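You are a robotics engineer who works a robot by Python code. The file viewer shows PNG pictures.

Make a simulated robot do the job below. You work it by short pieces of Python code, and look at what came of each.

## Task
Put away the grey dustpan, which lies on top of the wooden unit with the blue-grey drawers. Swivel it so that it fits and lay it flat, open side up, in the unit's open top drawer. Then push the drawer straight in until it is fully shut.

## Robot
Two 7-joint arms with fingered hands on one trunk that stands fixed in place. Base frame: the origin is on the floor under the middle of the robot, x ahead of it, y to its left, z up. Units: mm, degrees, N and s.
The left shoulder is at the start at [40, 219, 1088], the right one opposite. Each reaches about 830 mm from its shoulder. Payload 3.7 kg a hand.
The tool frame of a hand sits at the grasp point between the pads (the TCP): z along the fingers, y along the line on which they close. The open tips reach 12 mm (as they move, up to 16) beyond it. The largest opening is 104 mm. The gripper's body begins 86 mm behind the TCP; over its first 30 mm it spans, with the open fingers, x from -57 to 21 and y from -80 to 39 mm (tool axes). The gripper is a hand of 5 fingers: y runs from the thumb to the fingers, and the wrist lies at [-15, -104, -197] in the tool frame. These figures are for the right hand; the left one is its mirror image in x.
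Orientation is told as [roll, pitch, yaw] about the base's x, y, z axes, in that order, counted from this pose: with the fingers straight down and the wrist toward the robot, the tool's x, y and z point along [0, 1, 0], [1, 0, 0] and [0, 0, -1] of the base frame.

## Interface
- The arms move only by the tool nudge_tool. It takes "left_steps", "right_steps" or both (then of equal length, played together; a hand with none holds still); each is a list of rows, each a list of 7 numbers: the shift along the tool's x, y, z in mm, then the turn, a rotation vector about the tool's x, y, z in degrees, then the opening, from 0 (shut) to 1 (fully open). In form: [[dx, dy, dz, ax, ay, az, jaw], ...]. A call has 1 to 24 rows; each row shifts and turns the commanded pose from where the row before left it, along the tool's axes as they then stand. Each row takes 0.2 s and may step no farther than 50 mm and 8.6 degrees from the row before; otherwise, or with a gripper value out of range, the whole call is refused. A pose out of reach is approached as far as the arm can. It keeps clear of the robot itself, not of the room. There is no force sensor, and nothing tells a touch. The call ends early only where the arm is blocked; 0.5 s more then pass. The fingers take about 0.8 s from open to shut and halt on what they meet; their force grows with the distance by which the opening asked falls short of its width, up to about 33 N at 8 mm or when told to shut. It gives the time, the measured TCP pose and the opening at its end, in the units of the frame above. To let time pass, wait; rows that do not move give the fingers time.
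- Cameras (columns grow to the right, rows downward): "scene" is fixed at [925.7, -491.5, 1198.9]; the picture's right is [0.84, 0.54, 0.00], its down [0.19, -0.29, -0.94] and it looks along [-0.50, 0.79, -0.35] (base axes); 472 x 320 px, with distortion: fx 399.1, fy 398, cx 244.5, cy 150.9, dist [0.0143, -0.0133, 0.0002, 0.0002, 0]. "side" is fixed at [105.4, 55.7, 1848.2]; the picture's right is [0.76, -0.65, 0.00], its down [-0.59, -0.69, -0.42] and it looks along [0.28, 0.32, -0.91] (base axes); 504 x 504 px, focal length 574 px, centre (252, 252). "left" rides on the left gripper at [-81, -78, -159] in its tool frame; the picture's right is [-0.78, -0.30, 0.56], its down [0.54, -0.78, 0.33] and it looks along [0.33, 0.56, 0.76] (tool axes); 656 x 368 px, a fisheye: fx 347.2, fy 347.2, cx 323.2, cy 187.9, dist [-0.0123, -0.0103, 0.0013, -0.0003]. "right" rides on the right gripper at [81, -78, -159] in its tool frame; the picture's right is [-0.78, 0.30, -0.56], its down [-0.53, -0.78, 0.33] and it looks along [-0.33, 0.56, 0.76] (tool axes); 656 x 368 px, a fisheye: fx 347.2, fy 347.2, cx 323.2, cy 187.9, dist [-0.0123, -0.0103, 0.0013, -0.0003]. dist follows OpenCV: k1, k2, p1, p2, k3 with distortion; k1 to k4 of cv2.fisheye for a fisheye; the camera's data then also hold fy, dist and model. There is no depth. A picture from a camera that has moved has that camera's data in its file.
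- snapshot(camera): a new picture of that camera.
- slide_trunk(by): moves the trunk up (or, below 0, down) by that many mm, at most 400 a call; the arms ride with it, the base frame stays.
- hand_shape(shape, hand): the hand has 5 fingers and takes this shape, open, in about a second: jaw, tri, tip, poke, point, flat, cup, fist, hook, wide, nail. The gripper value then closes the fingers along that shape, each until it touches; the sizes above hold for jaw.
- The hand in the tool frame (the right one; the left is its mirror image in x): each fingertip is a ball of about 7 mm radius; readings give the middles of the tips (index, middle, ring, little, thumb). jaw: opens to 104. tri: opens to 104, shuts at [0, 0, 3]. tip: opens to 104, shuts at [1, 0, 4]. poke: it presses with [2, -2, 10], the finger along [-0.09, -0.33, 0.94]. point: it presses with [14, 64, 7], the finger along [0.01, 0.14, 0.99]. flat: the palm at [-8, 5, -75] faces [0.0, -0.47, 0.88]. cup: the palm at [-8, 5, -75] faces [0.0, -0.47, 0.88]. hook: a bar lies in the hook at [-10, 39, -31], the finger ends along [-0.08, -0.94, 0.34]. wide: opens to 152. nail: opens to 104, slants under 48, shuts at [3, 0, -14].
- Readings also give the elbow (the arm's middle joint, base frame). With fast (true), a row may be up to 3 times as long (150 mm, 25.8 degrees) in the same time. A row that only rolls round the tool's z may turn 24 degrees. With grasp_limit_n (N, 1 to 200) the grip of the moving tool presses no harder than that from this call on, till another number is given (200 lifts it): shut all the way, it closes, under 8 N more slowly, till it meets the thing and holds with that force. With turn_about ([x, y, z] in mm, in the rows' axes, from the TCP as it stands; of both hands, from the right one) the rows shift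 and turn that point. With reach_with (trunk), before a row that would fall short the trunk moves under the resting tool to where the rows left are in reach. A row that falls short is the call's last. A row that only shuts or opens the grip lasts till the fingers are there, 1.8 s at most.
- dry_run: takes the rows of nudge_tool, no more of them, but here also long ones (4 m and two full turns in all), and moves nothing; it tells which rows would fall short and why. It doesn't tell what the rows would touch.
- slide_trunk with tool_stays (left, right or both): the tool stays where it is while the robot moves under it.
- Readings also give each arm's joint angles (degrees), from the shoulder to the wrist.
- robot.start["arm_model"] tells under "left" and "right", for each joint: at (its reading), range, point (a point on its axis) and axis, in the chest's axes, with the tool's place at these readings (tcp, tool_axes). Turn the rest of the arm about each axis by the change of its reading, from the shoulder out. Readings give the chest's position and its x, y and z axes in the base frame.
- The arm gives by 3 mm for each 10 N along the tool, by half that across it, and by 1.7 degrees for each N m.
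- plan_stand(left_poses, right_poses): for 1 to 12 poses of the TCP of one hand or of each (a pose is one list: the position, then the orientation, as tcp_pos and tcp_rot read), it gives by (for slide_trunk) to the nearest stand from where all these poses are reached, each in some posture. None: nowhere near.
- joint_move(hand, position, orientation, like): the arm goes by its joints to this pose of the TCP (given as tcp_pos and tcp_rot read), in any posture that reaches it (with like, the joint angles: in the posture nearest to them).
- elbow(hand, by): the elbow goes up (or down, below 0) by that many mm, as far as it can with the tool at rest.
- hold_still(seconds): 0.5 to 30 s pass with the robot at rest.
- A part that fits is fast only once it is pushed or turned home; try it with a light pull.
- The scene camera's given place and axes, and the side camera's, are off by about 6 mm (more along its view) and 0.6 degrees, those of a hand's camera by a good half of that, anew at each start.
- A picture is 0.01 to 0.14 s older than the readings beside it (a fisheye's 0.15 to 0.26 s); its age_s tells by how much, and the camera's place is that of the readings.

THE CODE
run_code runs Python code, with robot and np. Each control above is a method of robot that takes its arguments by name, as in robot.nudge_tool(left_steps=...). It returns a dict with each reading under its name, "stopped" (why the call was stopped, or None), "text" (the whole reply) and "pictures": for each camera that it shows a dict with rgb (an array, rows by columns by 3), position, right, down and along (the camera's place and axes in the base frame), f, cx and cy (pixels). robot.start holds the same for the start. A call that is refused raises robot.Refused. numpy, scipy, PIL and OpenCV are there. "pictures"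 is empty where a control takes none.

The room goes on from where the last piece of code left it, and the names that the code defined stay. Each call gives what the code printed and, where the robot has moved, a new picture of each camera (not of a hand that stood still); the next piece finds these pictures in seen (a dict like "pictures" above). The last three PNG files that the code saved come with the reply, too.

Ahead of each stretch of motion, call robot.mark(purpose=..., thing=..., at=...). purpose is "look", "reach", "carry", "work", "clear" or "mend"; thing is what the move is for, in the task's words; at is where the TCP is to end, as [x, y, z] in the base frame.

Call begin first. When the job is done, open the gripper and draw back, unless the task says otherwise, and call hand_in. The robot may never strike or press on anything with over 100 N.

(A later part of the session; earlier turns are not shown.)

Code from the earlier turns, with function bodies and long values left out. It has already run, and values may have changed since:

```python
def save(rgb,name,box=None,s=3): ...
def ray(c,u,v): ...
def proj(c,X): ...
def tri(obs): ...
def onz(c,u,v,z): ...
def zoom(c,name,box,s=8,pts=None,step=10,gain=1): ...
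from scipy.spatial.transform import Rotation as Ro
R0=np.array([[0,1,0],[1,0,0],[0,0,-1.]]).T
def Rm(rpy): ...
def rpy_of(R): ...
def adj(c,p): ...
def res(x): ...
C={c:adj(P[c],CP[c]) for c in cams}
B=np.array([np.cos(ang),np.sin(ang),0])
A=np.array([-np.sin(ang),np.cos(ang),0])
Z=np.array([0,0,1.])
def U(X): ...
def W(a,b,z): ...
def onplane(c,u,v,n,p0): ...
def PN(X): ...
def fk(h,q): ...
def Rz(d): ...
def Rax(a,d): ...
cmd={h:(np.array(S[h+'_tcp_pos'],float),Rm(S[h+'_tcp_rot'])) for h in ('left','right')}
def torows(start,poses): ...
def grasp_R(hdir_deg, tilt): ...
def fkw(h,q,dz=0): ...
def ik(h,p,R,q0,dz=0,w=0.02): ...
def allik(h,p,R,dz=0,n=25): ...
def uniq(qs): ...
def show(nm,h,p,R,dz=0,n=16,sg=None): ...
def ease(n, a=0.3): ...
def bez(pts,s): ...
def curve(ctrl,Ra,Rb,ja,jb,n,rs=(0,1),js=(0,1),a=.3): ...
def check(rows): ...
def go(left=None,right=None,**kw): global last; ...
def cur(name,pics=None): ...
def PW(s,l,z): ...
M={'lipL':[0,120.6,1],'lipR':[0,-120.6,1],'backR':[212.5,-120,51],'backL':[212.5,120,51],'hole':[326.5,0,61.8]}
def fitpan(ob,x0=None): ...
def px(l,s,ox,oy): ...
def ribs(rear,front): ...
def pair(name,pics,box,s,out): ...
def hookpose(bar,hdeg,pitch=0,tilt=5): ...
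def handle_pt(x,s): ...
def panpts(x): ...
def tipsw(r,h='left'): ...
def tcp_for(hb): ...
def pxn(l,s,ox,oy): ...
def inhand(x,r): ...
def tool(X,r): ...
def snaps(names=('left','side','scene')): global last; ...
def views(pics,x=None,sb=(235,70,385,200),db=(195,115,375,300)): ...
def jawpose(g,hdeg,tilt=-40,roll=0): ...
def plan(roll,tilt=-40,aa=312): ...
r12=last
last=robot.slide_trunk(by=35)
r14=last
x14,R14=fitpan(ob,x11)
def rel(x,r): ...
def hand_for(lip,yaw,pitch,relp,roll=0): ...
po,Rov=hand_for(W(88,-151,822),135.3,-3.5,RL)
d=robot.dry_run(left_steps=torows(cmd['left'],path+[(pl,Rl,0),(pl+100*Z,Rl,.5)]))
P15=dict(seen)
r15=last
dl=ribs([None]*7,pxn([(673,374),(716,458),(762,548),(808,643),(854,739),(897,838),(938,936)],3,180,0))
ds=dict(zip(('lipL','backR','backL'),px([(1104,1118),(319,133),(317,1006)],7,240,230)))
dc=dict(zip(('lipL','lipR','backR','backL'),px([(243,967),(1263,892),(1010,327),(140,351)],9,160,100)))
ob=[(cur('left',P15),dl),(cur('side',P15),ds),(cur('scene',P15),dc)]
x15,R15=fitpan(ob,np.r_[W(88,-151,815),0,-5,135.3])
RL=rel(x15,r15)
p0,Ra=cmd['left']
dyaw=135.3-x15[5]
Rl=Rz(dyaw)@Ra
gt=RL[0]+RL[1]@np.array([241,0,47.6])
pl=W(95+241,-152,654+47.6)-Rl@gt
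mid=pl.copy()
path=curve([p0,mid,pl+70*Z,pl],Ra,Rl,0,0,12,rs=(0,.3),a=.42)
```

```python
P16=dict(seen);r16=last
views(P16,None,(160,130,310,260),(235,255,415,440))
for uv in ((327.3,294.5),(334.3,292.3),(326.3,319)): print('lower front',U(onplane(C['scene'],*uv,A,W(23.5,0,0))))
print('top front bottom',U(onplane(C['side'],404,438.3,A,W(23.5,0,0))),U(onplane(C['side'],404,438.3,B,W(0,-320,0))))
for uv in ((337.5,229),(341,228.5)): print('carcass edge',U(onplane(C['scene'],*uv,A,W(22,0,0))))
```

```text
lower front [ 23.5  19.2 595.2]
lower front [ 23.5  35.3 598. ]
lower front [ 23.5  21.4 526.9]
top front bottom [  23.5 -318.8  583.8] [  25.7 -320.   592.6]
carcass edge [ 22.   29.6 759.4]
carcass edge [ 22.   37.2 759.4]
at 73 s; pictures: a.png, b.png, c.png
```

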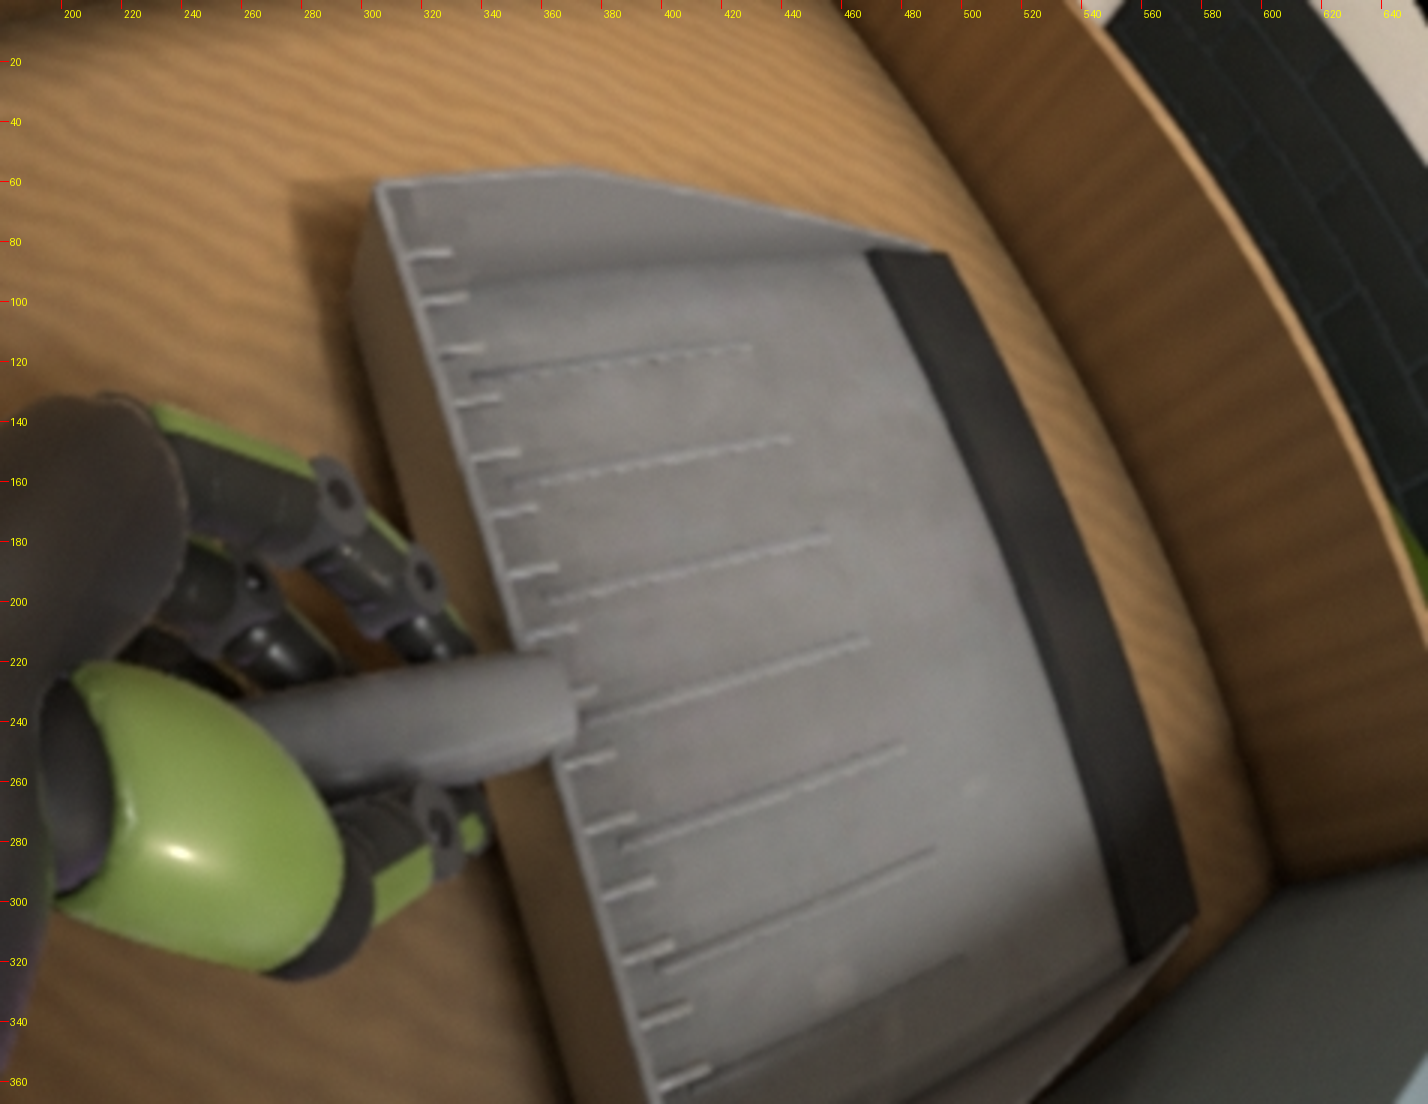

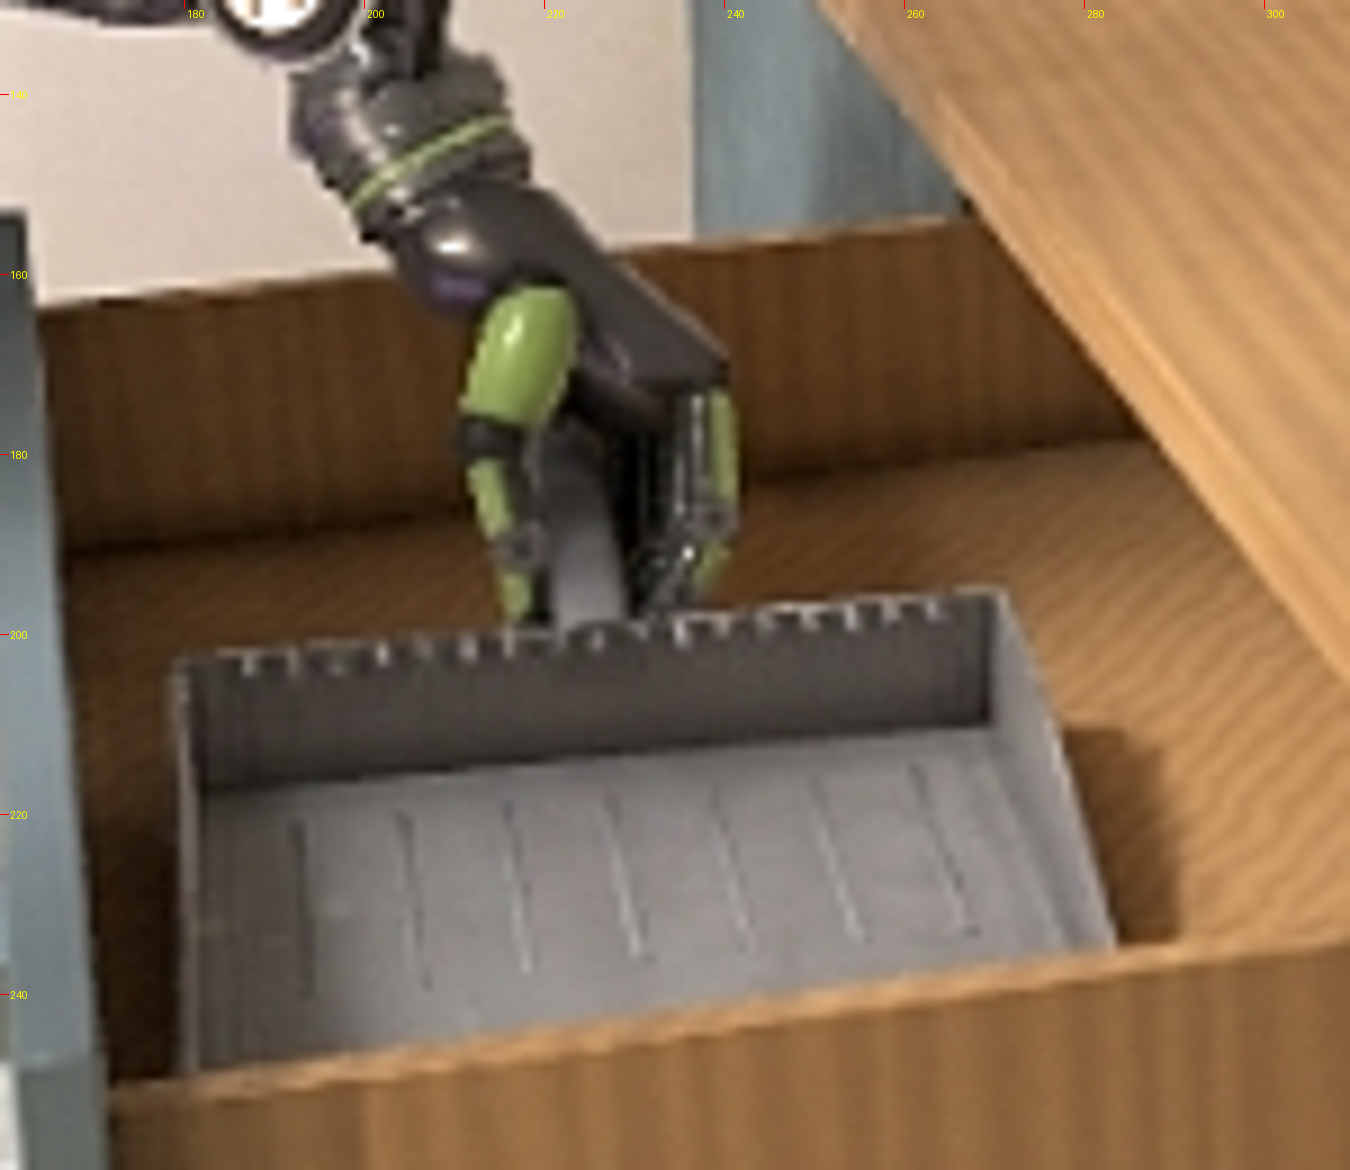

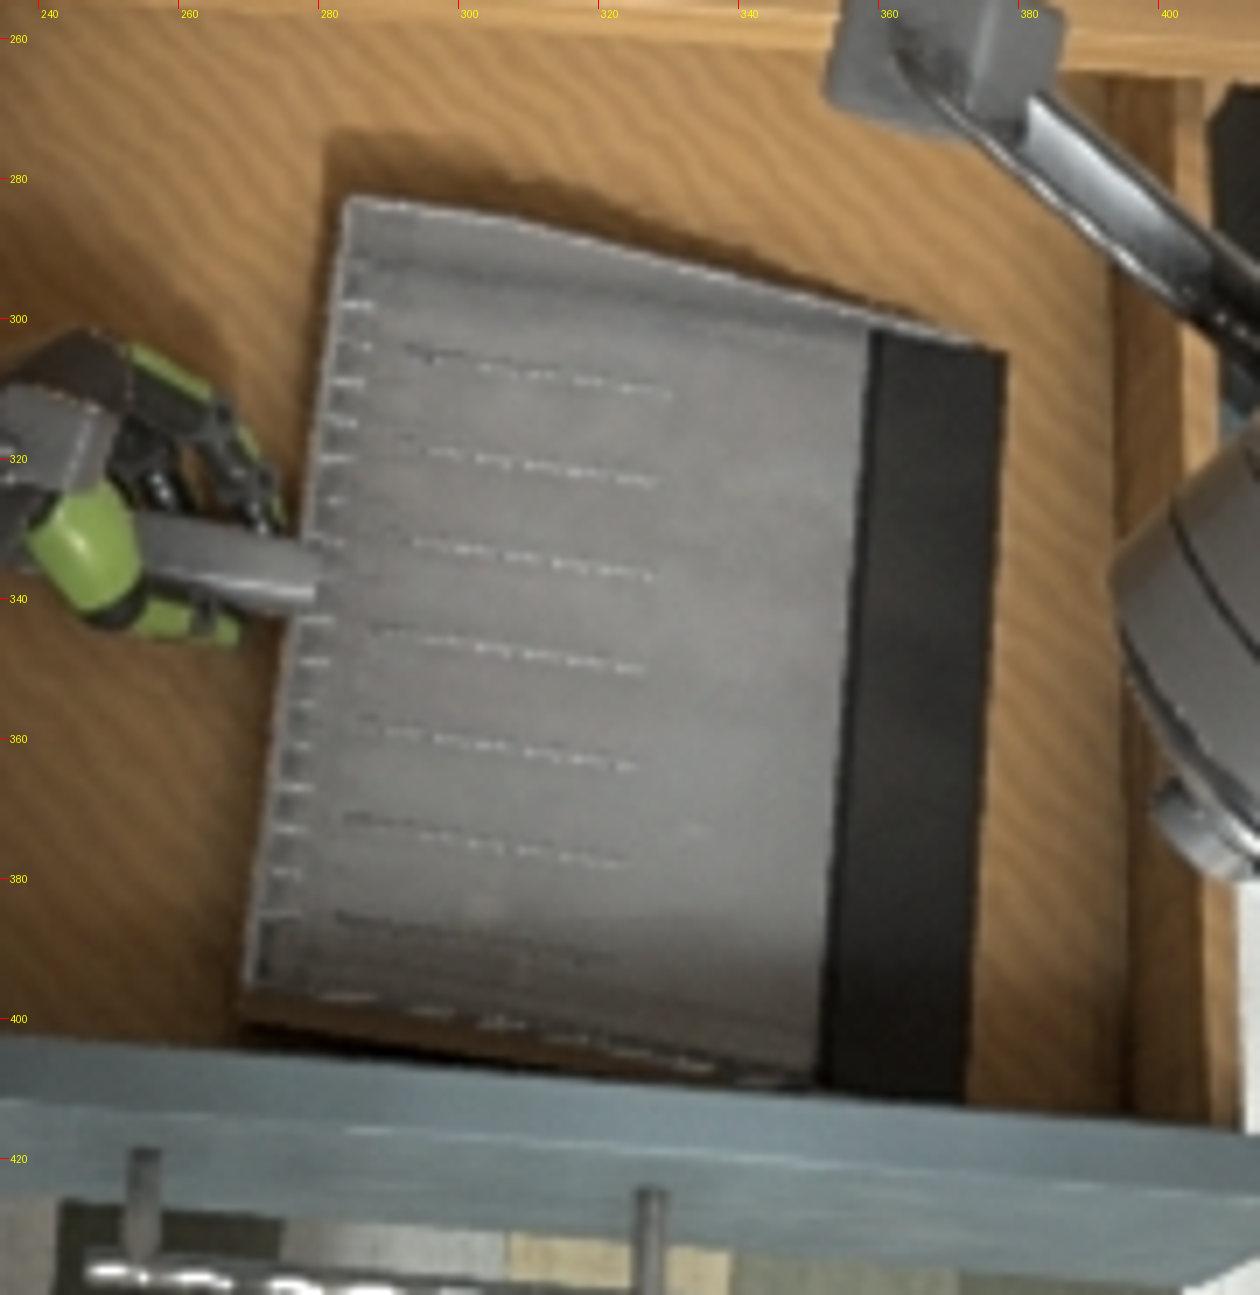

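```python
dl=ribs([None]*7,pxn([(754,348),(793,438),(831,539),(869,641),(905,745),(937,849),(966,954)],3,180,0))
dl['backR'],dl['lipR'],dl['lipL']=px([(375,181),(947,253),(1199,912)],3,180,0)
ds=dict(zip(('lipR','backR','backL'),px([(1009,353),(345,197),(243,988)],7,235,255)))
dc=dict(zip(('backR','backL'),px([(1005,586),(172,660)],9,160,130)))
x16,R16=fitpan([(cur('left',P16),dl),(cur('side',P16),ds),(cur('scene',P16),dc)],np.r_[W(95,-151,655),0,0,135.3]);inhand(x16,r16)
TIP=np.array([-11.4,58.5,3.8])   # right middle fingertip, jaw open
def pushpose(a,b,z,yaw,pitch):
    R=Rz(yaw)@Rax([0,1,0],-pitch)@R0
    return W(a,b,z)-R@TIP,R
for dz in (-10,):
  for nm,args in (('start',(230,-345,742,58,22)),('mid',(230,-160,742,52,35)),('end',(230,12,742,47,47))):
    p,R=pushpose(*args);show(nm,'right',p,R,dz,n=14);print('  z axis',R[:,2],'cam',U(p+R@[81,-78,-159]))
```

```text
pose [502.8 109.5 650.5  -0.3  -1.4 131.5] rms 1.48
   lipL [ 101.8 -287.9  651. ]
   lipR [ 85.9 -47.2 652.1]
   backL [ 312.5 -273.7  706.3]
   backR [296.7 -34.2 707.5]
   hole [ 418.  -146.5  720.6]
tips in pan [[230.0, -17.0, 36.0], [246.0, 2.0, 27.0], [260.0, 1.0, 19.0], [280.0, -0.0, 17.0], [236.0, 14.0, 39.0]]
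handle axis in tool [[-23.8, 0.9, 9.7], [-6.6, -0.2, -8.6], [10.6, -1.2, -26.8], [24.4, -2.0, -41.4], [38.2, -2.8, -56.0], [52.0, -3.7, -70.7]]
start right [242.  38. 724.] [  0. -22.  58.] dz -10
   [-11.  26. -47. 136.  13. -50.  -4.] [  -3. -343.  790.] [ 164. -115.  867.]
   [ -3.  32. -56. 136.   8. -48.   9.] [  38. -371.  800.] [ 164. -115.  867.]
   [-38. -21. -16. 136.  27. -72. -67.] [-127. -100.  836.] [ 164. -115.  867.]
   [ 25.  40. -85. 136.  -8. -48.  44.] [ 151. -407.  849.] [ 164. -115.  867.]
   [  40.   40. -100.  136.  -14.  -51.   59.] [ 203. -405.  880.] [ 164. -115.  867.]
   [ -38.  -21.  -16.  136. -153.   72.  113.] [-127. -100.  836.] [ 164. -115.  867.]
   [  57.   35. -117.  136.  160.   55. -103.] [ 260. -387.  923.] [ 164. -115.  867.]
  z axis [ 0.2  0.3 -0.9] cam [ 278.9 -548.3  841.8]
mid right [371. 178. 712.] [ -0. -35.  52.] dz -10
   [  3.   1. -49. 102.   8. -32.  -5.] [  72. -207.  763.] [261.  12. 813.]
   [ -2.  -5. -42. 102.  15. -34. -21.] [  42. -177.  764.] [261.  12. 813.]
   [ -7. -11. -36. 102.  20. -36. -35.] [  17. -146.  771.] [261.  12. 813.]
   [-12. -19. -29. 102.  24. -40. -49.] [  -5. -109.  784.] [261.  12. 813.]
   [ 26.  13. -75. 102. -16. -34.  48.] [ 184. -271.  801.] [261.  12. 813.]
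   [ 39.  15. -89. 102. -23. -39.  69.] [ 236. -279.  836.] [261.  12. 813.]
   [ -13.  -21.  -27.  102. -155.   41.  127.] [-11. -96. 790.] [261.  12. 813.]
  z axis [ 0.4  0.5 -0.8] cam [ 297.8 -374.6  797.1]
end right [495. 309. 702.] [ -0. -47.  47.] dz -10
   [ 33. -19. -64.  46. -92. -13. 116.] [207. -97. 837.] [359. 141. 760.]
   [ 37. -18. -72.  46. -83. -17. 117.] [ 222. -104.  845.] [359. 141. 760.]
   [ 41. -17. -81.  46. -76. -21. 119.] [ 236. -108.  855.] [359. 141. 760.]
   [  52.  -17. -105.   46.  -58.  -33.  129.] [ 271. -105.  893.] [359. 141. 760.]
   [  57.  -19. -116.   46.  -50.  -37.  135.] [282. -97. 913.] [359. 141. 760.]
   [ 35. -18. -70.  46.  94.  16. -64.] [ 216. -102.  842.] [359. 142. 760.]
   [ 47. -17. -94.  46. 114.  27. -56.] [ 256. -109.  874.] [359. 142. 760.]
  z axis [ 0.5  0.5 -0.7] cam [ 316.1 -202.8  753.2]
at 73 s; pictures: none, as the robot has not moved
```

```python
p0,Ra=cmd['left']
p1=p0-4*Z
upl=-Ra[:,2]*0.45+Z*0.7+0.15*B;upl/=np.linalg.norm(upl)
restL=W(470,10,985);RrestL=Rz(25)@Rax([0,1,0],-5)@R0@Rax([0,1,0],-10)
path=[(p1,Ra,0),(p1,Ra,.3),(p1,Ra,.48)]+curve([p1,p1+110*upl,W(400,-90,940),restL],Ra,RrestL,.5,.8,12,rs=(.25,1),js=(.2,1),a=.3)
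tj=np.array(r12['left_fingertips'])
Hh=np.array([x16[:3]+R16@np.array([s,0,45+(s-215)*.1]) for s in np.arange(213,335,2)])
for p,R,j in path[3:]:
    t=p+tj@R.T;print(U(p).round(0),'tips',U(t[np.argmin(t[:,2])]).round(0),np.linalg.norm(t[:,None]-Hh[None],axis=2).min().round(0),'wrist',U(p+R@[15,-104,-197]).round(0))
print(check(torows(cmd['left'],path)))
d=robot.dry_run(left_steps=torows(cmd['left'],path));print(d['text'])
if 'every row is in reach' in d['text']:
    robot.mark(purpose='clear',thing='grey dustpan',at=[float(x) for x in restL])
    go(left=path)
```

```text
[ 333. -153.  697.] tips [ 371. -118.  669.] 37.0 wrist [ 474. -200.  864.]
[ 339. -147.  720.] tips [ 377. -112.  692.] 36.0 wrist [ 481. -194.  887.]
[ 349. -138.  753.] tips [ 387. -103.  725.] 46.0 wrist [ 490. -185.  920.]
[ 360. -126.  790.] tips [398. -90. 763.] 76.0 wrist [ 498. -175.  958.]
[ 372. -113.  826.] tips [391. -79. 803.] 114.0 wrist [ 503. -168.  999.]
[386. -99. 861.] tips [404. -62. 842.] 153.0 wrist [ 508. -159. 1038.]
[400. -82. 894.] tips [418. -43. 879.] 183.0 wrist [ 515. -149. 1074.]
[417. -62. 925.] tips [434. -21. 913.] 214.0 wrist [ 524. -136. 1106.]
[435. -38. 952.] tips [451.   4. 944.] 245.0 wrist [ 534. -120. 1134.]
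[453. -14. 971.] tips [451.  23. 967.] 272.0 wrist [ 546. -104. 1153.]
[465.   3. 982.] tips [477. -31. 977.] 290.0 wrist [ 554.  -91. 1164.]
[470.  10. 985.] tips [482. -24. 980.] 296.0 wrist [ 558.  -86. 1167.]
(15, np.float64(40.1), np.float64(5.9))
every row is in reach
left fingertips at the last pose, as now bent (base frame): [[383.0, 494.0, 987.0], [358.0, 511.0, 982.0], [356.0, 528.0, 982.0], [349.0, 545.0, 992.0], [352.0, 492.0, 983.0]]
t: 80.5
left_tcp_pos: [360.3, 501.7, 985.1]
left_tcp_rot: [-10.0, -5.0, 25.2]
left_opening: 83.7
left_shape: jaw
left_fingertips: [[-5.9, 48.8, 4.2], [10.6, 47.9, 3.8], [28.3, 49.2, -0.3], [41.9, 50.3, -15.5], [-0.1, -50.6, 3.0]]
left_joint angles: [-25.4, 54.1, 51.5, 122.1, 58.8, -80.8, 28.5]
left_elbow: [-21.5, 485.1, 1014.6]
right_tcp_pos: [421.6, 61.7, 1167.6]
right_tcp_rot: [-0.1, 0.2, 0.0]
right_opening: 103.5
right_shape: jaw
right_fingertips: [[6.4, 57.8, 3.0], [-11.4, 58.5, 3.8], [-27.8, 59.1, 0.6], [-43.0, 56.8, -19.2], [-0.5, -59.2, 2.5]]
right_joint angles: [113.7, 8.0, -78.7, 99.4, -101.6, 101.2, -91.0]
right_elbow: [328.5, -243.3, 1307.0]
left joints allow a turn about the tool's z of: [110.0, -70.0]
trunk travel left (down, up): [-415.0, 56.0]
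chest position: [1.0, 2.6, 1177.4]
chest axes: [[1.0, 0.0, -0.0011], [0.0, 1.0, -0.0022], [0.0011, 0.0022, 1.0]]
left err [0.  1.5 0.1] [-0.  -0.   0.2]
at 81 s; pictures: scene, left, side
```

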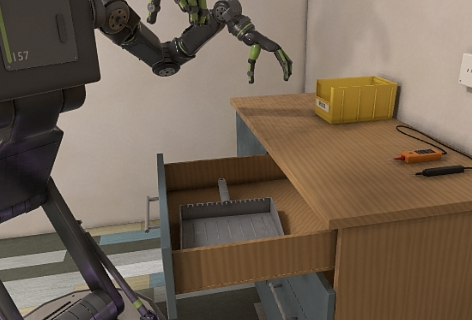

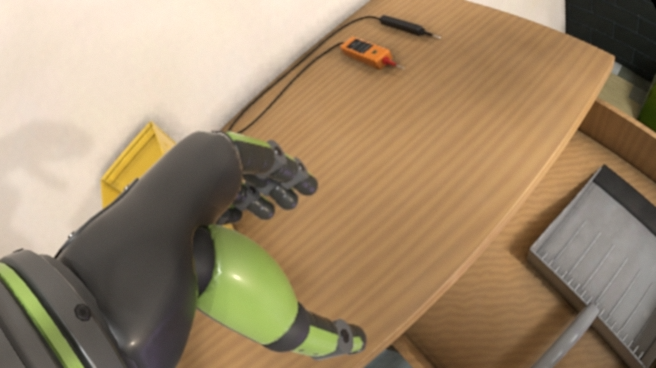

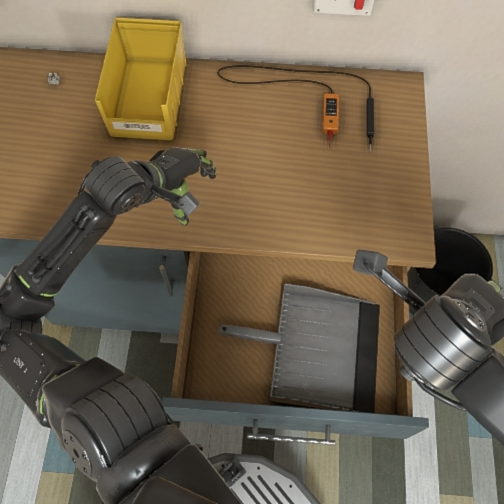

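```python
P17=dict(seen);r17=last
AP,ZP=225,742
DZ=100
def pushway(f): return pushpose(AP,-352+f*364,ZP,62-15*f,24+22*f)
ps,Rs=pushway(0)
p0,Ra=cmd['right']
pathR=curve([p0,W(120,-400,1020),ps+DZ*Z],Ra,Rs,1,1,14,rs=(0,.9))
pushd=[(pushway(f)[0]+DZ*Z,pushway(f)[1],1) for f in (.25,.5,.75,1)]
print(check(torows(cmd['right'],pathR)))
print(robot.dry_run(right_steps=torows(cmd['right'],pathR+pushd))['text'])
q=np.array(r17['right_joint angles'])
for p,R,j in pathR+pushd:
    q,e=ik('right',p,R,q,89);pts=fkw('right',q,89)[2];print(q.round(0),round(e,1),pts[3].round(0),pts[5].round(0))
```

```text
(14, np.float64(36.6), np.float64(6.7))
right hand would fall short: row 7, 8, 9, 10, 11, 12, 13, 14, 15, 16, 17, 18 (row 7: joint 4 at its end (1 is at the shoulder); short by 24.0 mm and 4.0 degrees; the last pose is in reach with the trunk moved by -50.0 mm; with reach_with the robot looks for a place from which the rows are in reach)
right fingertips at the last pose, as now bent (base frame): [[523.0, 340.0, 845.0], [536.0, 329.0, 845.0], [546.0, 316.0, 847.0], [547.0, 294.0, 859.0], [471.0, 276.0, 761.0]]
[ 113.    9.  -79.  101. -102.  100.  -91.] 0.0 [ 330. -248. 1305.] [ 314.   40. 1359.]
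[ 111.   12.  -79.  108. -104.   98.  -90.] 0.0 [ 332. -265. 1296.] [ 301.   23. 1342.]
[ 109.   16.  -80.  117. -107.   95.  -89.] 0.0 [ 333. -290. 1280.] [ 283.   -2. 1316.]
[ 105.   21.  -81.  127. -113.   91.  -89.] 0.0 [ 332. -315. 1260.] [ 264.  -31. 1282.]
[ 101.   26.  -84.  135. -120.   87.  -90.] 0.0 [ 329. -339. 1237.] [ 246.  -57. 1246.]
[  96.   30.  -87.  142. -130.   83.  -91.] 0.3 [ 324. -359. 1210.] [ 231.  -80. 1209.]
[  78.   31.  -78.  142. -136.   85. -107.] 17.3 [ 316. -365. 1121.] [ 239.  -88. 1180.]
[  51.   30.  -63.  142. -144.   86. -130.] 27.8 [ 266. -364. 1008.] [ 244. -103. 1141.]
[  25.   28.  -48.  142. -149.   78. -155.] 29.2 [ 172. -356.  924.] [ 240. -125. 1091.]
[   8.   31.  -44.  142. -152.   64. -170.] 19.5 [  95. -369.  903.] [ 218. -141. 1041.]
[   5.   37.  -51.  142. -160.   52. -170.] 1.7 [  77. -398.  919.] [ 192. -144. 1011.]
[   6.   40.  -57.  138. -162.   44. -170.] 1.6 [  77. -409.  926.] [ 186. -143.  983.]
[   6.   40.  -59.  136. -162.   41. -170.] 6.4 [  77. -409.  927.] [ 186. -140.  967.]
[   6.   40.  -60.  135. -162.   40. -170.] 8.1 [  78. -409.  926.] [ 186. -139.  961.]
[  13.   26.  -61.  120. -162.   37. -170.] 12.9 [ 115. -342.  895.] [238. -79. 939.]
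[  20.   13.  -61.  102. -162.   28. -170.] 19.1 [ 154. -275.  887.] [292. -17. 916.]
[  27.    0.  -62.   79. -162.   16. -170.] 24.6 [ 192. -202.  899.] [346.  48. 891.]
[  37.  -18.  -61.   43. -162.   -5. -170.] 25.7 [ 224. -103.  946.] [395. 120. 864.]
at 83 s; pictures: scene, side
```

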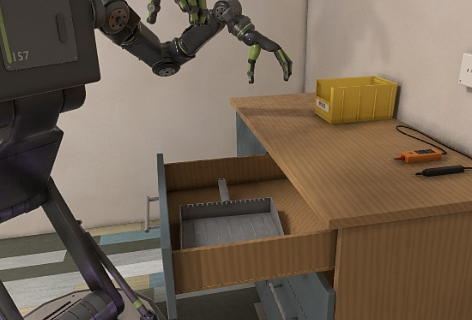

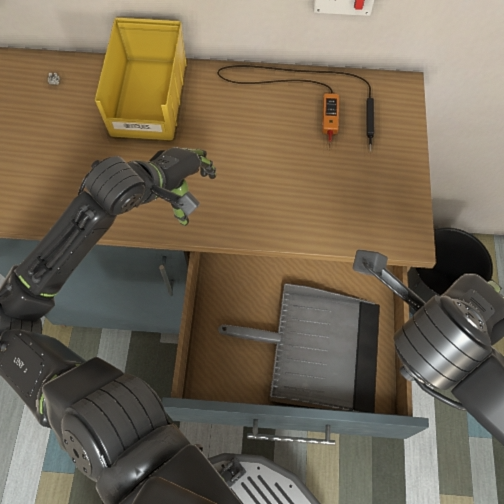

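```python
q0=np.array(r17['right_joint angles'])
def jpath(q1,dz,verbose=False):
    Pn=[fkw('right',q0+s*(q1-q0),dz) for s in np.linspace(0,1,11)]
    a,b=Pn[0][0],Pn[-1][0];u=(b-a)/np.linalg.norm(b-a)
    dev=max(np.linalg.norm((p-a)-((p-a)@u)*u) for p,_,_ in Pn)
    L=sum(np.linalg.norm(Pn[i+1][0]-Pn[i][0]) for i in range(10))
    if verbose:
        for p,R,pts in Pn: print('    ',p.round(0),U(p).round(0),'z',R[:,2].round(1),'wrist',pts[5].round(0),'cam',(p+R@[81,-78,-159]).round(0))
    return dev,L,np.linalg.norm(b-a)
for args in ((225,-352,742,62,24),(200,-365,742,50,30),(170,-365,742,45,35)):
    p,R=pushpose(*args);p=p+DZ*Z
    print(args)
    for q in uniq(allik('right',p,R,89,24)):
        print('  ',q.round(0),fkw('right',q,89)[2][3].round(0),np.round(jpath(q,89)))
```

```text
(225, -352, 742, 62, 24)
   [-16.  24. -38. 135.  27. -49. -20.] [ -26. -338.  891.] [217. 949. 391.]
   [-29.   2. -22. 135.  35. -63. -49.] [ -97. -223.  891.] [ 265. 1185.  391.]
   [ -7.  33. -48. 135.  20. -44.  -5.] [  20. -378.  904.] [197. 832. 391.]
   [ -1.  37. -55. 135.  15. -42.   5.] [  48. -396.  914.] [186. 766. 391.]
   [-35. -16. -12. 135.  35. -75. -67.] [-116. -125.  917.] [ 303. 1348.  391.]
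   [ 17.  43. -75. 135.   1. -39.  30.] [ 118. -422.  947.] [159. 619. 391.]
   [ 25.  44. -83. 135.  -4. -39.  39.] [ 143. -427.  961.] [150. 574. 391.]
   [  48.   43. -107.  135.  -18.  -43.   66.] [ 217. -421. 1008.] [132. 493. 391.]
   [ -27.    7.  -25.  135. -146.   60.  137.] [ -85. -251.  888.] [119. 478. 391.]
   [  65.   37. -125.  135.  153.   49.  -94.] [ 274. -394. 1054.] [ 272. 1045.  391.]
(200, -365, 742, 50, 30)
   [-31.  20. -31. 135.  22. -34. -24.] [ -99. -317.  910.] [219. 936. 397.]
   [-33.  16. -28. 135.  27. -36. -32.] [-114. -296.  911.] [228. 991. 397.]
   [-37.   7. -22. 135.  34. -42. -46.] [-136. -252.  916.] [ 247. 1089.  397.]
   [-14.  37. -51. 135.  -8. -31.  20.] [ -11. -397.  920.] [172. 674. 397.]
   [168. 142. 127. 135. -11. -32.  25.] [  -2. -403.  922.] [ 861. 2386.  397.]
   [-41.  -2. -17. 135.  39. -48. -58.] [-152. -202.  925.] [ 269. 1186.  397.]
   [ 11.  46. -78. 135. -31. -39.  57.] [  88. -433.  948.] [138. 521. 397.]
   [ 27.  47. -95. 135. -38. -46.  71.] [ 142. -435.  969.] [130. 496. 397.]
   [  14.   46.  -82.  135.  147.   41. -120.] [ 100. -434.  952.] [ 263. 1100.  397.]
   [  22.   47.  -90.  135.  144.   44. -113.] [ 125. -436.  962.] [ 262. 1075.  397.]
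(170, -365, 742, 45, 35)
   [-29.  26. -33. 131.  14. -22. -11.] [ -86. -347.  916.] [201. 832. 395.]
   [-37.  12. -22. 131.  40. -30. -47.] [-132. -275.  917.] [ 238. 1047.  395.]
   [159. 145. 137. 131. -13. -22.  23.] [ -41. -389.  923.] [ 870. 2415.  395.]
   [-41.  -2. -14. 131.  50. -40. -65.] [-153. -205.  926.] [ 268. 1193.  395.]
   [ -8.  43. -59. 131. -37. -28.  54.] [  18. -424.  936.] [141. 532. 395.]
   [-43. -14.  -7. 131.  53. -51. -77.] [-155. -139.  940.] [ 293. 1311.  395.]
   [ 168.  139.  126.  131.  149.   25. -134.] [  -0. -415.  931.] [ 713. 1989.  395.]
   [ -43.  -11.   -8.  131. -127.   48.  106.] [-156. -155.  936.] [178. 586. 395.]
   [ -44.  -21.   -3.  131. -126.   57.   98.] [-150. -104.  951.] [193. 637. 395.]
   [   6.   47.  -75.  131.  134.   35. -110.] [  70. -439.  951.] [ 248. 1042.  395.]
   [ 27.  48. -98. 131. 128.  47. -95.] [ 140. -443.  976.] [248. 985. 395.]
at 83 s; pictures: none, as the robot has not moved
```

```python
AP=210
def pushway(f): return pushpose(AP,-352+f*364,ZP,54-7*f,28+17*f)
ps,Rs=pushway(0)
for dz,extra in ((-21,0),(89,110)):
    q1,e=ik('right',ps+extra*Z,Rs,np.array([38,46,-103,135,-34,-48,74.]),dz);print('dz',dz,q1,e);print(jpath(q1,dz,True))
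q=q1.copy()
for f in np.linspace(0,1,7):
    p,R=pushway(f);q,e=ik('right',p,R,q,-21);pts=fkw('right',q,-21)[2];print(q.round(0),round(e,1),'elbow',pts[3].round(0),U(pts[3]).round(0),'wrist',pts[5].round(0),'cam',(p+R@[81,-78,-159]).round(0))
zoom(cur('scene'),'a.png',(0,60,200,320),5,proj(cur('scene'),[[x,y,z] for x in (100,) for y in (-100,0,100) for z in (800,900,1000)]),20,gain=1.6)
```

```text
dz -21 [  39.9   43.7 -104.1  136.2  -29.8  -48.8   71.5] 0.002213476779025271
     [ 421.   59. 1059.] [ 117. -261. 1059.] z [-0.  0. -1.] wrist [ 317.   44. 1256.] cam [ 343.  140. 1218.]
     [392.  97. 999.] [ 164. -254.  999.] z [-0.3  0.3 -0.9] wrist [ 340.   27. 1205.] cam [ 370.  128. 1190.]
     [354. 129. 962.] [ 214. -258.  962.] z [-0.4  0.6 -0.7] wrist [ 354.    9. 1151.] cam [ 400.  106. 1150.]
     [319. 152. 945.] [ 254. -266.  945.] z [-0.5  0.8 -0.3] wrist [ 357.   -9. 1096.] cam [ 424.   75. 1090.]
     [299. 165. 940.] [ 278. -272.  940.] z [-0.3  0.9  0. ] wrist [ 351.  -27. 1042.] cam [ 429.   40. 1013.]
     [294. 166. 933.] [ 282. -274.  933.] z [-0.   1.   0.2] wrist [335. -46. 992.] cam [404.   6. 930.]
     [300. 157. 916.] [ 271. -276.  916.] z [0.3 0.9 0.2] wrist [310. -64. 946.] cam [349. -22. 857.]
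     [308. 138. 882.] [ 252. -285.  882.] z [ 0.6  0.8 -0.1] wrist [277. -83. 908.] cam [274. -40. 810.]
     [307. 108. 833.] [ 232. -306.  833.] z [ 0.7  0.7 -0.4] wrist [ 239. -101.  877.] cam [197. -48. 795.]
     [289.  70. 776.] [ 218. -346.  776.] z [ 0.5  0.5 -0.7] wrist [ 197. -118.  855.] cam [136. -48. 804.]
     [250.  24. 718.] [ 213. -407.  718.] z [ 0.3  0.4 -0.9] wrist [ 153. -135.  843.] cam [100. -45. 822.]
(np.float64(135.1976224338101), np.float64(488.97570463547635), np.float64(383.13034762012364))
dz 89 [  39.9   43.7 -104.1  136.2  -29.8  -48.8   71.5] 0.002213476779025271
     [ 421.   59. 1169.] [ 117. -261. 1169.] z [-0.  0. -1.] wrist [ 317.   44. 1366.] cam [ 343.  140. 1328.]
     [ 392.   97. 1109.] [ 164. -254. 1109.] z [-0.3  0.3 -0.9] wrist [ 340.   27. 1315.] cam [ 370.  128. 1300.]
     [ 354.  129. 1072.] [ 214. -258. 1072.] z [-0.4  0.6 -0.7] wrist [ 354.    9. 1261.] cam [ 400.  106. 1260.]
     [ 319.  152. 1055.] [ 254. -266. 1055.] z [-0.5  0.8 -0.3] wrist [ 357.   -9. 1206.] cam [ 424.   75. 1200.]
     [ 299.  165. 1050.] [ 278. -272. 1050.] z [-0.3  0.9  0. ] wrist [ 351.  -27. 1152.] cam [ 429.   40. 1123.]
     [ 294.  166. 1043.] [ 282. -274. 1043.] z [-0.   1.   0.2] wrist [ 335.  -46. 1102.] cam [ 404.    6. 1040.]
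     [ 300.  157. 1026.] [ 271. -276. 1026.] z [0.3 0.9 0.2] wrist [ 310.  -64. 1056.] cam [349. -22. 967.]
     [308. 138. 992.] [ 252. -285.  992.] z [ 0.6  0.8 -0.1] wrist [ 277.  -83. 1018.] cam [274. -40. 920.]
     [307. 108. 943.] [ 232. -306.  943.] z [ 0.7  0.7 -0.4] wrist [ 239. -101.  987.] cam [197. -48. 905.]
     [289.  70. 886.] [ 218. -346.  886.] z [ 0.5  0.5 -0.7] wrist [ 197. -118.  965.] cam [136. -48. 914.]
     [250.  24. 828.] [ 213. -407.  828.] z [ 0.3  0.4 -0.9] wrist [ 153. -135.  953.] cam [100. -45. 932.]
(np.float64(135.1976224338101), np.float64(488.9757046354764), np.float64(383.13034762012364))
[  40.   44. -104.  136.  -30.  -49.   72.] 0.0 elbow [ 192. -424.  879.] [ -60. -765.  879.] wrist [ 153. -135.  843.] cam [100. -45. 822.]
[  42.   35. -100.  127.  -27.  -48.   73.] 0.0 elbow [ 219. -383.  863.] [ -51. -717.  863.] wrist [189. -93. 831.] cam [138.  -1. 812.]
[ 43.  26. -97. 117. -26. -45.  75.] 0.0 elbow [ 239. -341.  853.] [ -36. -673.  853.] wrist [225. -50. 819.] cam [177.  44. 802.]
[ 44.  18. -94. 105. -27. -41.  78.] 0.0 elbow [ 253. -297.  845.] [ -15. -632.  845.] wrist [262.  -6. 807.] cam [216.  89. 792.]
[ 44.   9. -91.  91. -31. -36.  82.] 0.0 elbow [ 260. -249.  840.] [  14. -594.  840.] wrist [299.  38. 794.] cam [255. 134. 781.]
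[ 43.  -1. -87.  74. -39. -29.  88.] 0.0 elbow [ 259. -195.  839.] [  53. -555.  839.] wrist [336.  83. 782.] cam [295. 180. 771.]
[ 44. -13. -83.  52. -60. -21. 107.] 0.0 elbow [ 254. -127.  852.] [ 104. -510.  852.] wrist [374. 128. 769.] cam [335. 227. 761.]
at 83 s; pictures: a.png
```

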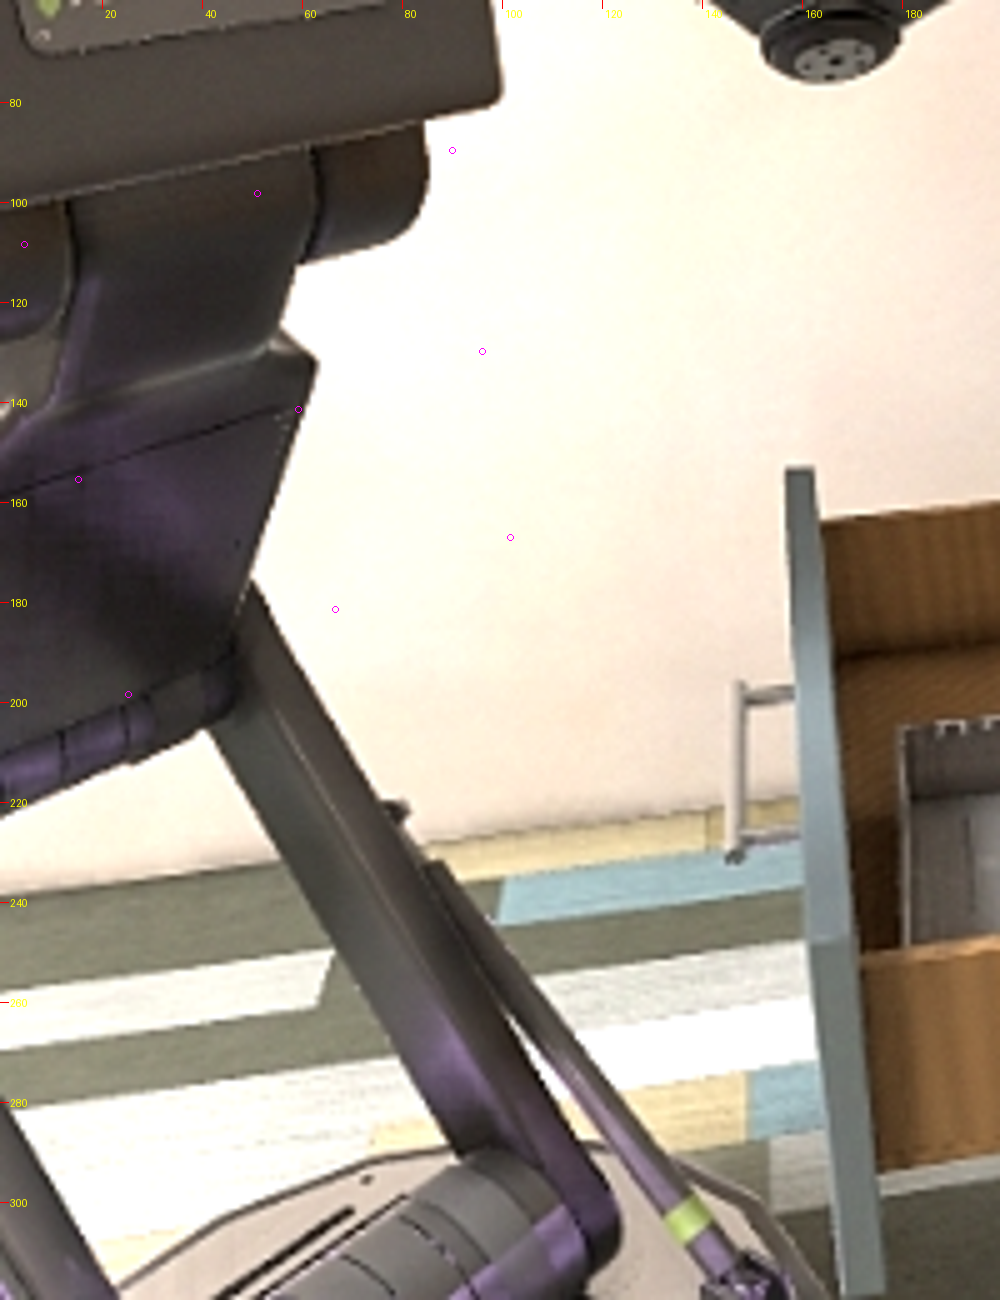

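```python
ZP=738
ps,Rs=pushway(0)
robot.mark(purpose='reach',thing='top drawer',at=[float(x) for x in ps])
last=robot.joint_move(hand='right',position=[float(x) for x in ps+110*Z],orientation=[float(x) for x in rpy_of(Rs)],like=[39.9,43.7,-104.1,136.2,-29.8,-48.8,71.5])
print(last['stopped'],last['right_tcp_pos'],last['right_tcp_rot'],last['right_joint angles'],ps+110*Z)
if last['stopped'] is None and np.linalg.norm(np.array(last['right_tcp_pos'])-ps-110*Z)<4:
    last=robot.slide_trunk(by=-110);print(last['text'])
    cmd['right']=(ps.copy(),Rs.copy());cmd['left']=(cmd['left'][0]-110*Z,cmd['left'][1])
    print(U(tipsw(last,'right')))
```

```text
None [248.2, 24.2, 824.4] [-0.3, -28.0, 54.0] [34.9, 44.3, -99.3, 135.5, -29.1, -46.6, 67.8] [249.8  23.5 823.9]
t: 90.0
left_tcp_pos: [357.9, 500.0, 876.2]
left_tcp_rot: [-10.1, -5.2, 25.2]
left_opening: 83.7
left_shape: jaw
left_fingertips: [[-5.9, 48.8, 4.2], [10.6, 47.9, 3.8], [28.3, 49.2, -0.3], [41.9, 50.3, -15.5], [-0.1, -50.6, 3.0]]
left_joint angles: [-26.0, 54.2, 51.7, 121.9, 59.0, -80.2, 28.5]
left_elbow: [-23.7, 481.9, 909.2]
right_tcp_pos: [250.9, 24.1, 715.0]
right_tcp_rot: [-0.3, -28.0, 54.0]
right_opening: 103.7
right_shape: jaw
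right_fingertips: [[6.4, 57.8, 3.0], [-11.4, 58.5, 3.8], [-28.7, 60.2, -0.1], [-43.0, 56.8, -19.2], [-0.5, -59.2, 2.5]]
right_joint angles: [35.6, 44.3, -100.0, 135.5, -29.3, -46.8, 68.4]
right_elbow: [178.5, -425.4, 872.2]
trunk travel left (down, up): [-305.0, 166.0]
chest position: [-1.5, 1.2, 1068.6]
chest axes: [[1.0, 0.0, 0.0004], [0.0, 1.0, -0.0012], [-0.0004, 0.0012, 1.0]]
[[ 227.1 -354.5  739.5]
 [ 209.6 -350.9  739.2]
 [ 192.5 -348.6  743.5]
 [ 176.6 -358.3  758.8]
 [ 204.6 -455.8  685. ]]
at 90 s; pictures: scene, right, left, side
```

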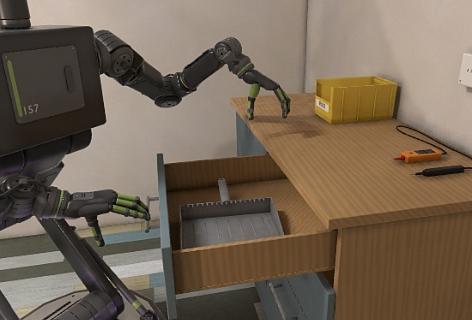

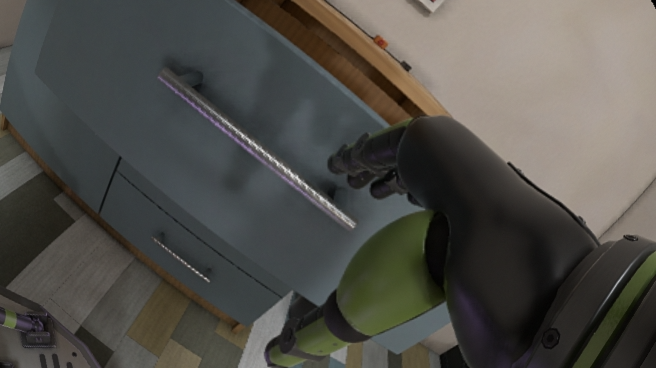

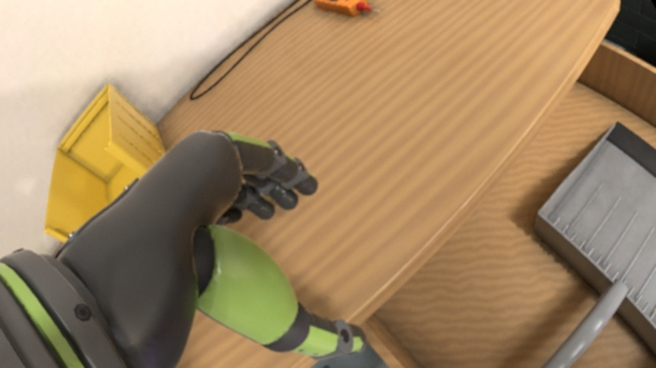

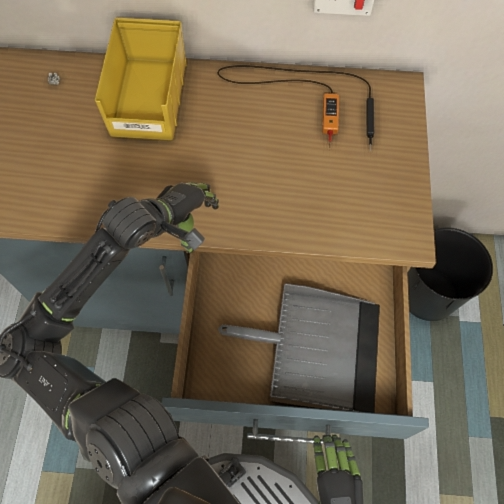

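```python
n=22
t=(np.arange(n)+.5)/n
v=np.minimum(1,np.minimum(0.12+t/0.28,0.06+((1-t)/0.4)**1.2));fs=np.cumsum(v)/v.sum()*(367/364)
path=[(*pushway(f),1) for f in fs]
print(np.diff(np.r_[0,fs*364]).round(0),check(torows(cmd['right'],path)))
d=robot.dry_run(right_steps=torows(cmd['right'],path));print(d['text'])
if 'every row is in reach' in d['text']:
    robot.mark(purpose='work',thing='top drawer',at=[float(x) for x in path[-1][0]])
    go(right=path);print(U(tipsw(last,'right')))
```

```text
[ 5.  9. 13. 16. 20. 24. 24. 24. 24. 24. 24. 24. 24. 24. 21. 18. 15. 12.
  9.  7.  4.  2.] (22, np.float64(24.7), np.float64(1.2))
every row is in reach
right fingertips at the last pose, as now bent (base frame): [[535.0, 332.0, 738.0], [549.0, 322.0, 738.0], [560.0, 308.0, 741.0], [560.0, 287.0, 753.0], [483.0, 267.0, 656.0]]
t: 97.7
left_tcp_pos: [359.1, 499.7, 875.8]
left_tcp_rot: [-10.1, -5.2, 25.2]
left_opening: 83.7
left_shape: jaw
left_fingertips: [[-5.9, 48.8, 4.2], [10.6, 47.9, 3.8], [28.3, 49.2, -0.3], [41.9, 50.3, -15.5], [-0.1, -50.6, 3.0]]
left_joint angles: [-26.0, 54.3, 51.7, 122.1, 59.0, -80.4, 28.7]
left_elbow: [-23.1, 486.0, 910.3]
right_tcp_pos: [507.9, 295.0, 700.2]
right_tcp_rot: [0.1, -45.9, 46.7]
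right_opening: 103.1
right_shape: jaw
right_fingertips: [[6.4, 57.8, 3.0], [-10.5, 56.3, 4.2], [-26.8, 59.0, -0.3], [-43.0, 56.8, -19.2], [-0.5, -59.2, 2.5]]
right_joint angles: [44.2, -13.6, -83.6, 50.2, -65.1, -21.8, 113.5]
right_elbow: [253.3, -126.4, 852.2]
right joints allow a turn about the tool's z of: [0.0, -40.0]
trunk travel left (down, up): [-305.0, 166.0]
chest position: [-2.1, 2.1, 1067.1]
chest axes: [[1.0, -0.0002, 0.0006], [0.0002, 1.0, -0.0018], [-0.0006, 0.0018, 1.0]]
right err [-2.4 -1.6  1. ] [ 0.6 -0.5 -0.2]
[[228.1  10.1 739.6]
 [211.3  10.4 737.7]
 [194.9   9.5 742.7]
 [178.3  -5.2 754.3]
 [219.3 -71.4 655.9]]
at 98 s; pictures: scene, right, side
```

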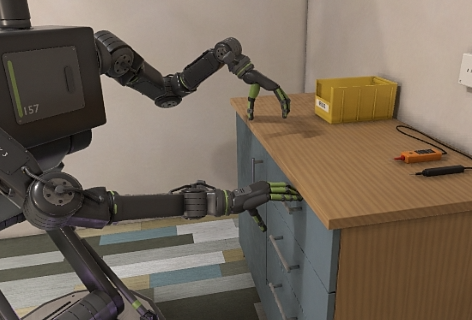

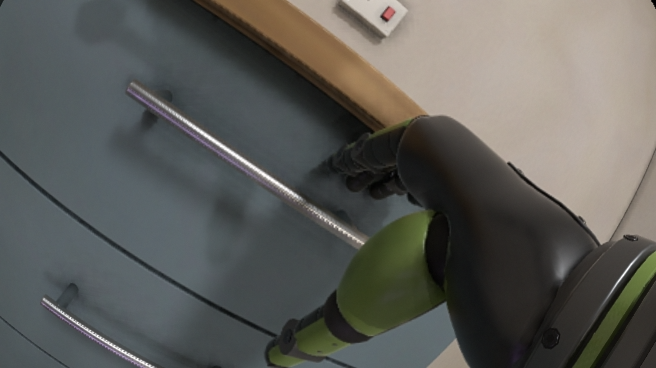

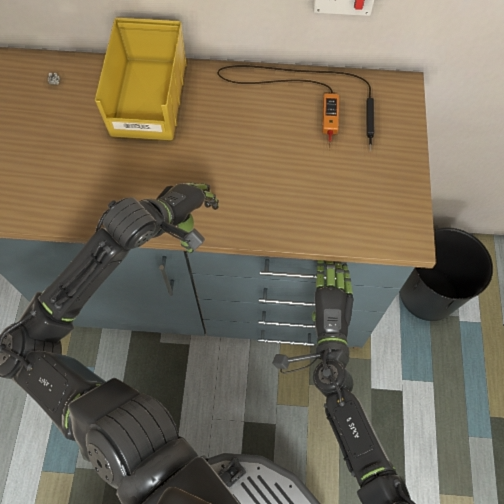

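```python
P18=dict(seen)
zoom(cur('scene'),'a.png',(280,200,360,320),10,None,10,gain=1.8)
zoom(cur('side'),'b.png',(170,240,430,350),6,None,20,gain=1.5)
zoom(cur('right'),'c.png',(0,60,330,368),4,None,20,gain=1.6)
print('top bar end',U(onz(C['side'],258.5,272.3,711)),'(shut: about -14)')
```

```text
top bar end [356.8 -12.2 711. ] (shut: about -14)
at 98 s; pictures: a.png, b.png, c.png
```

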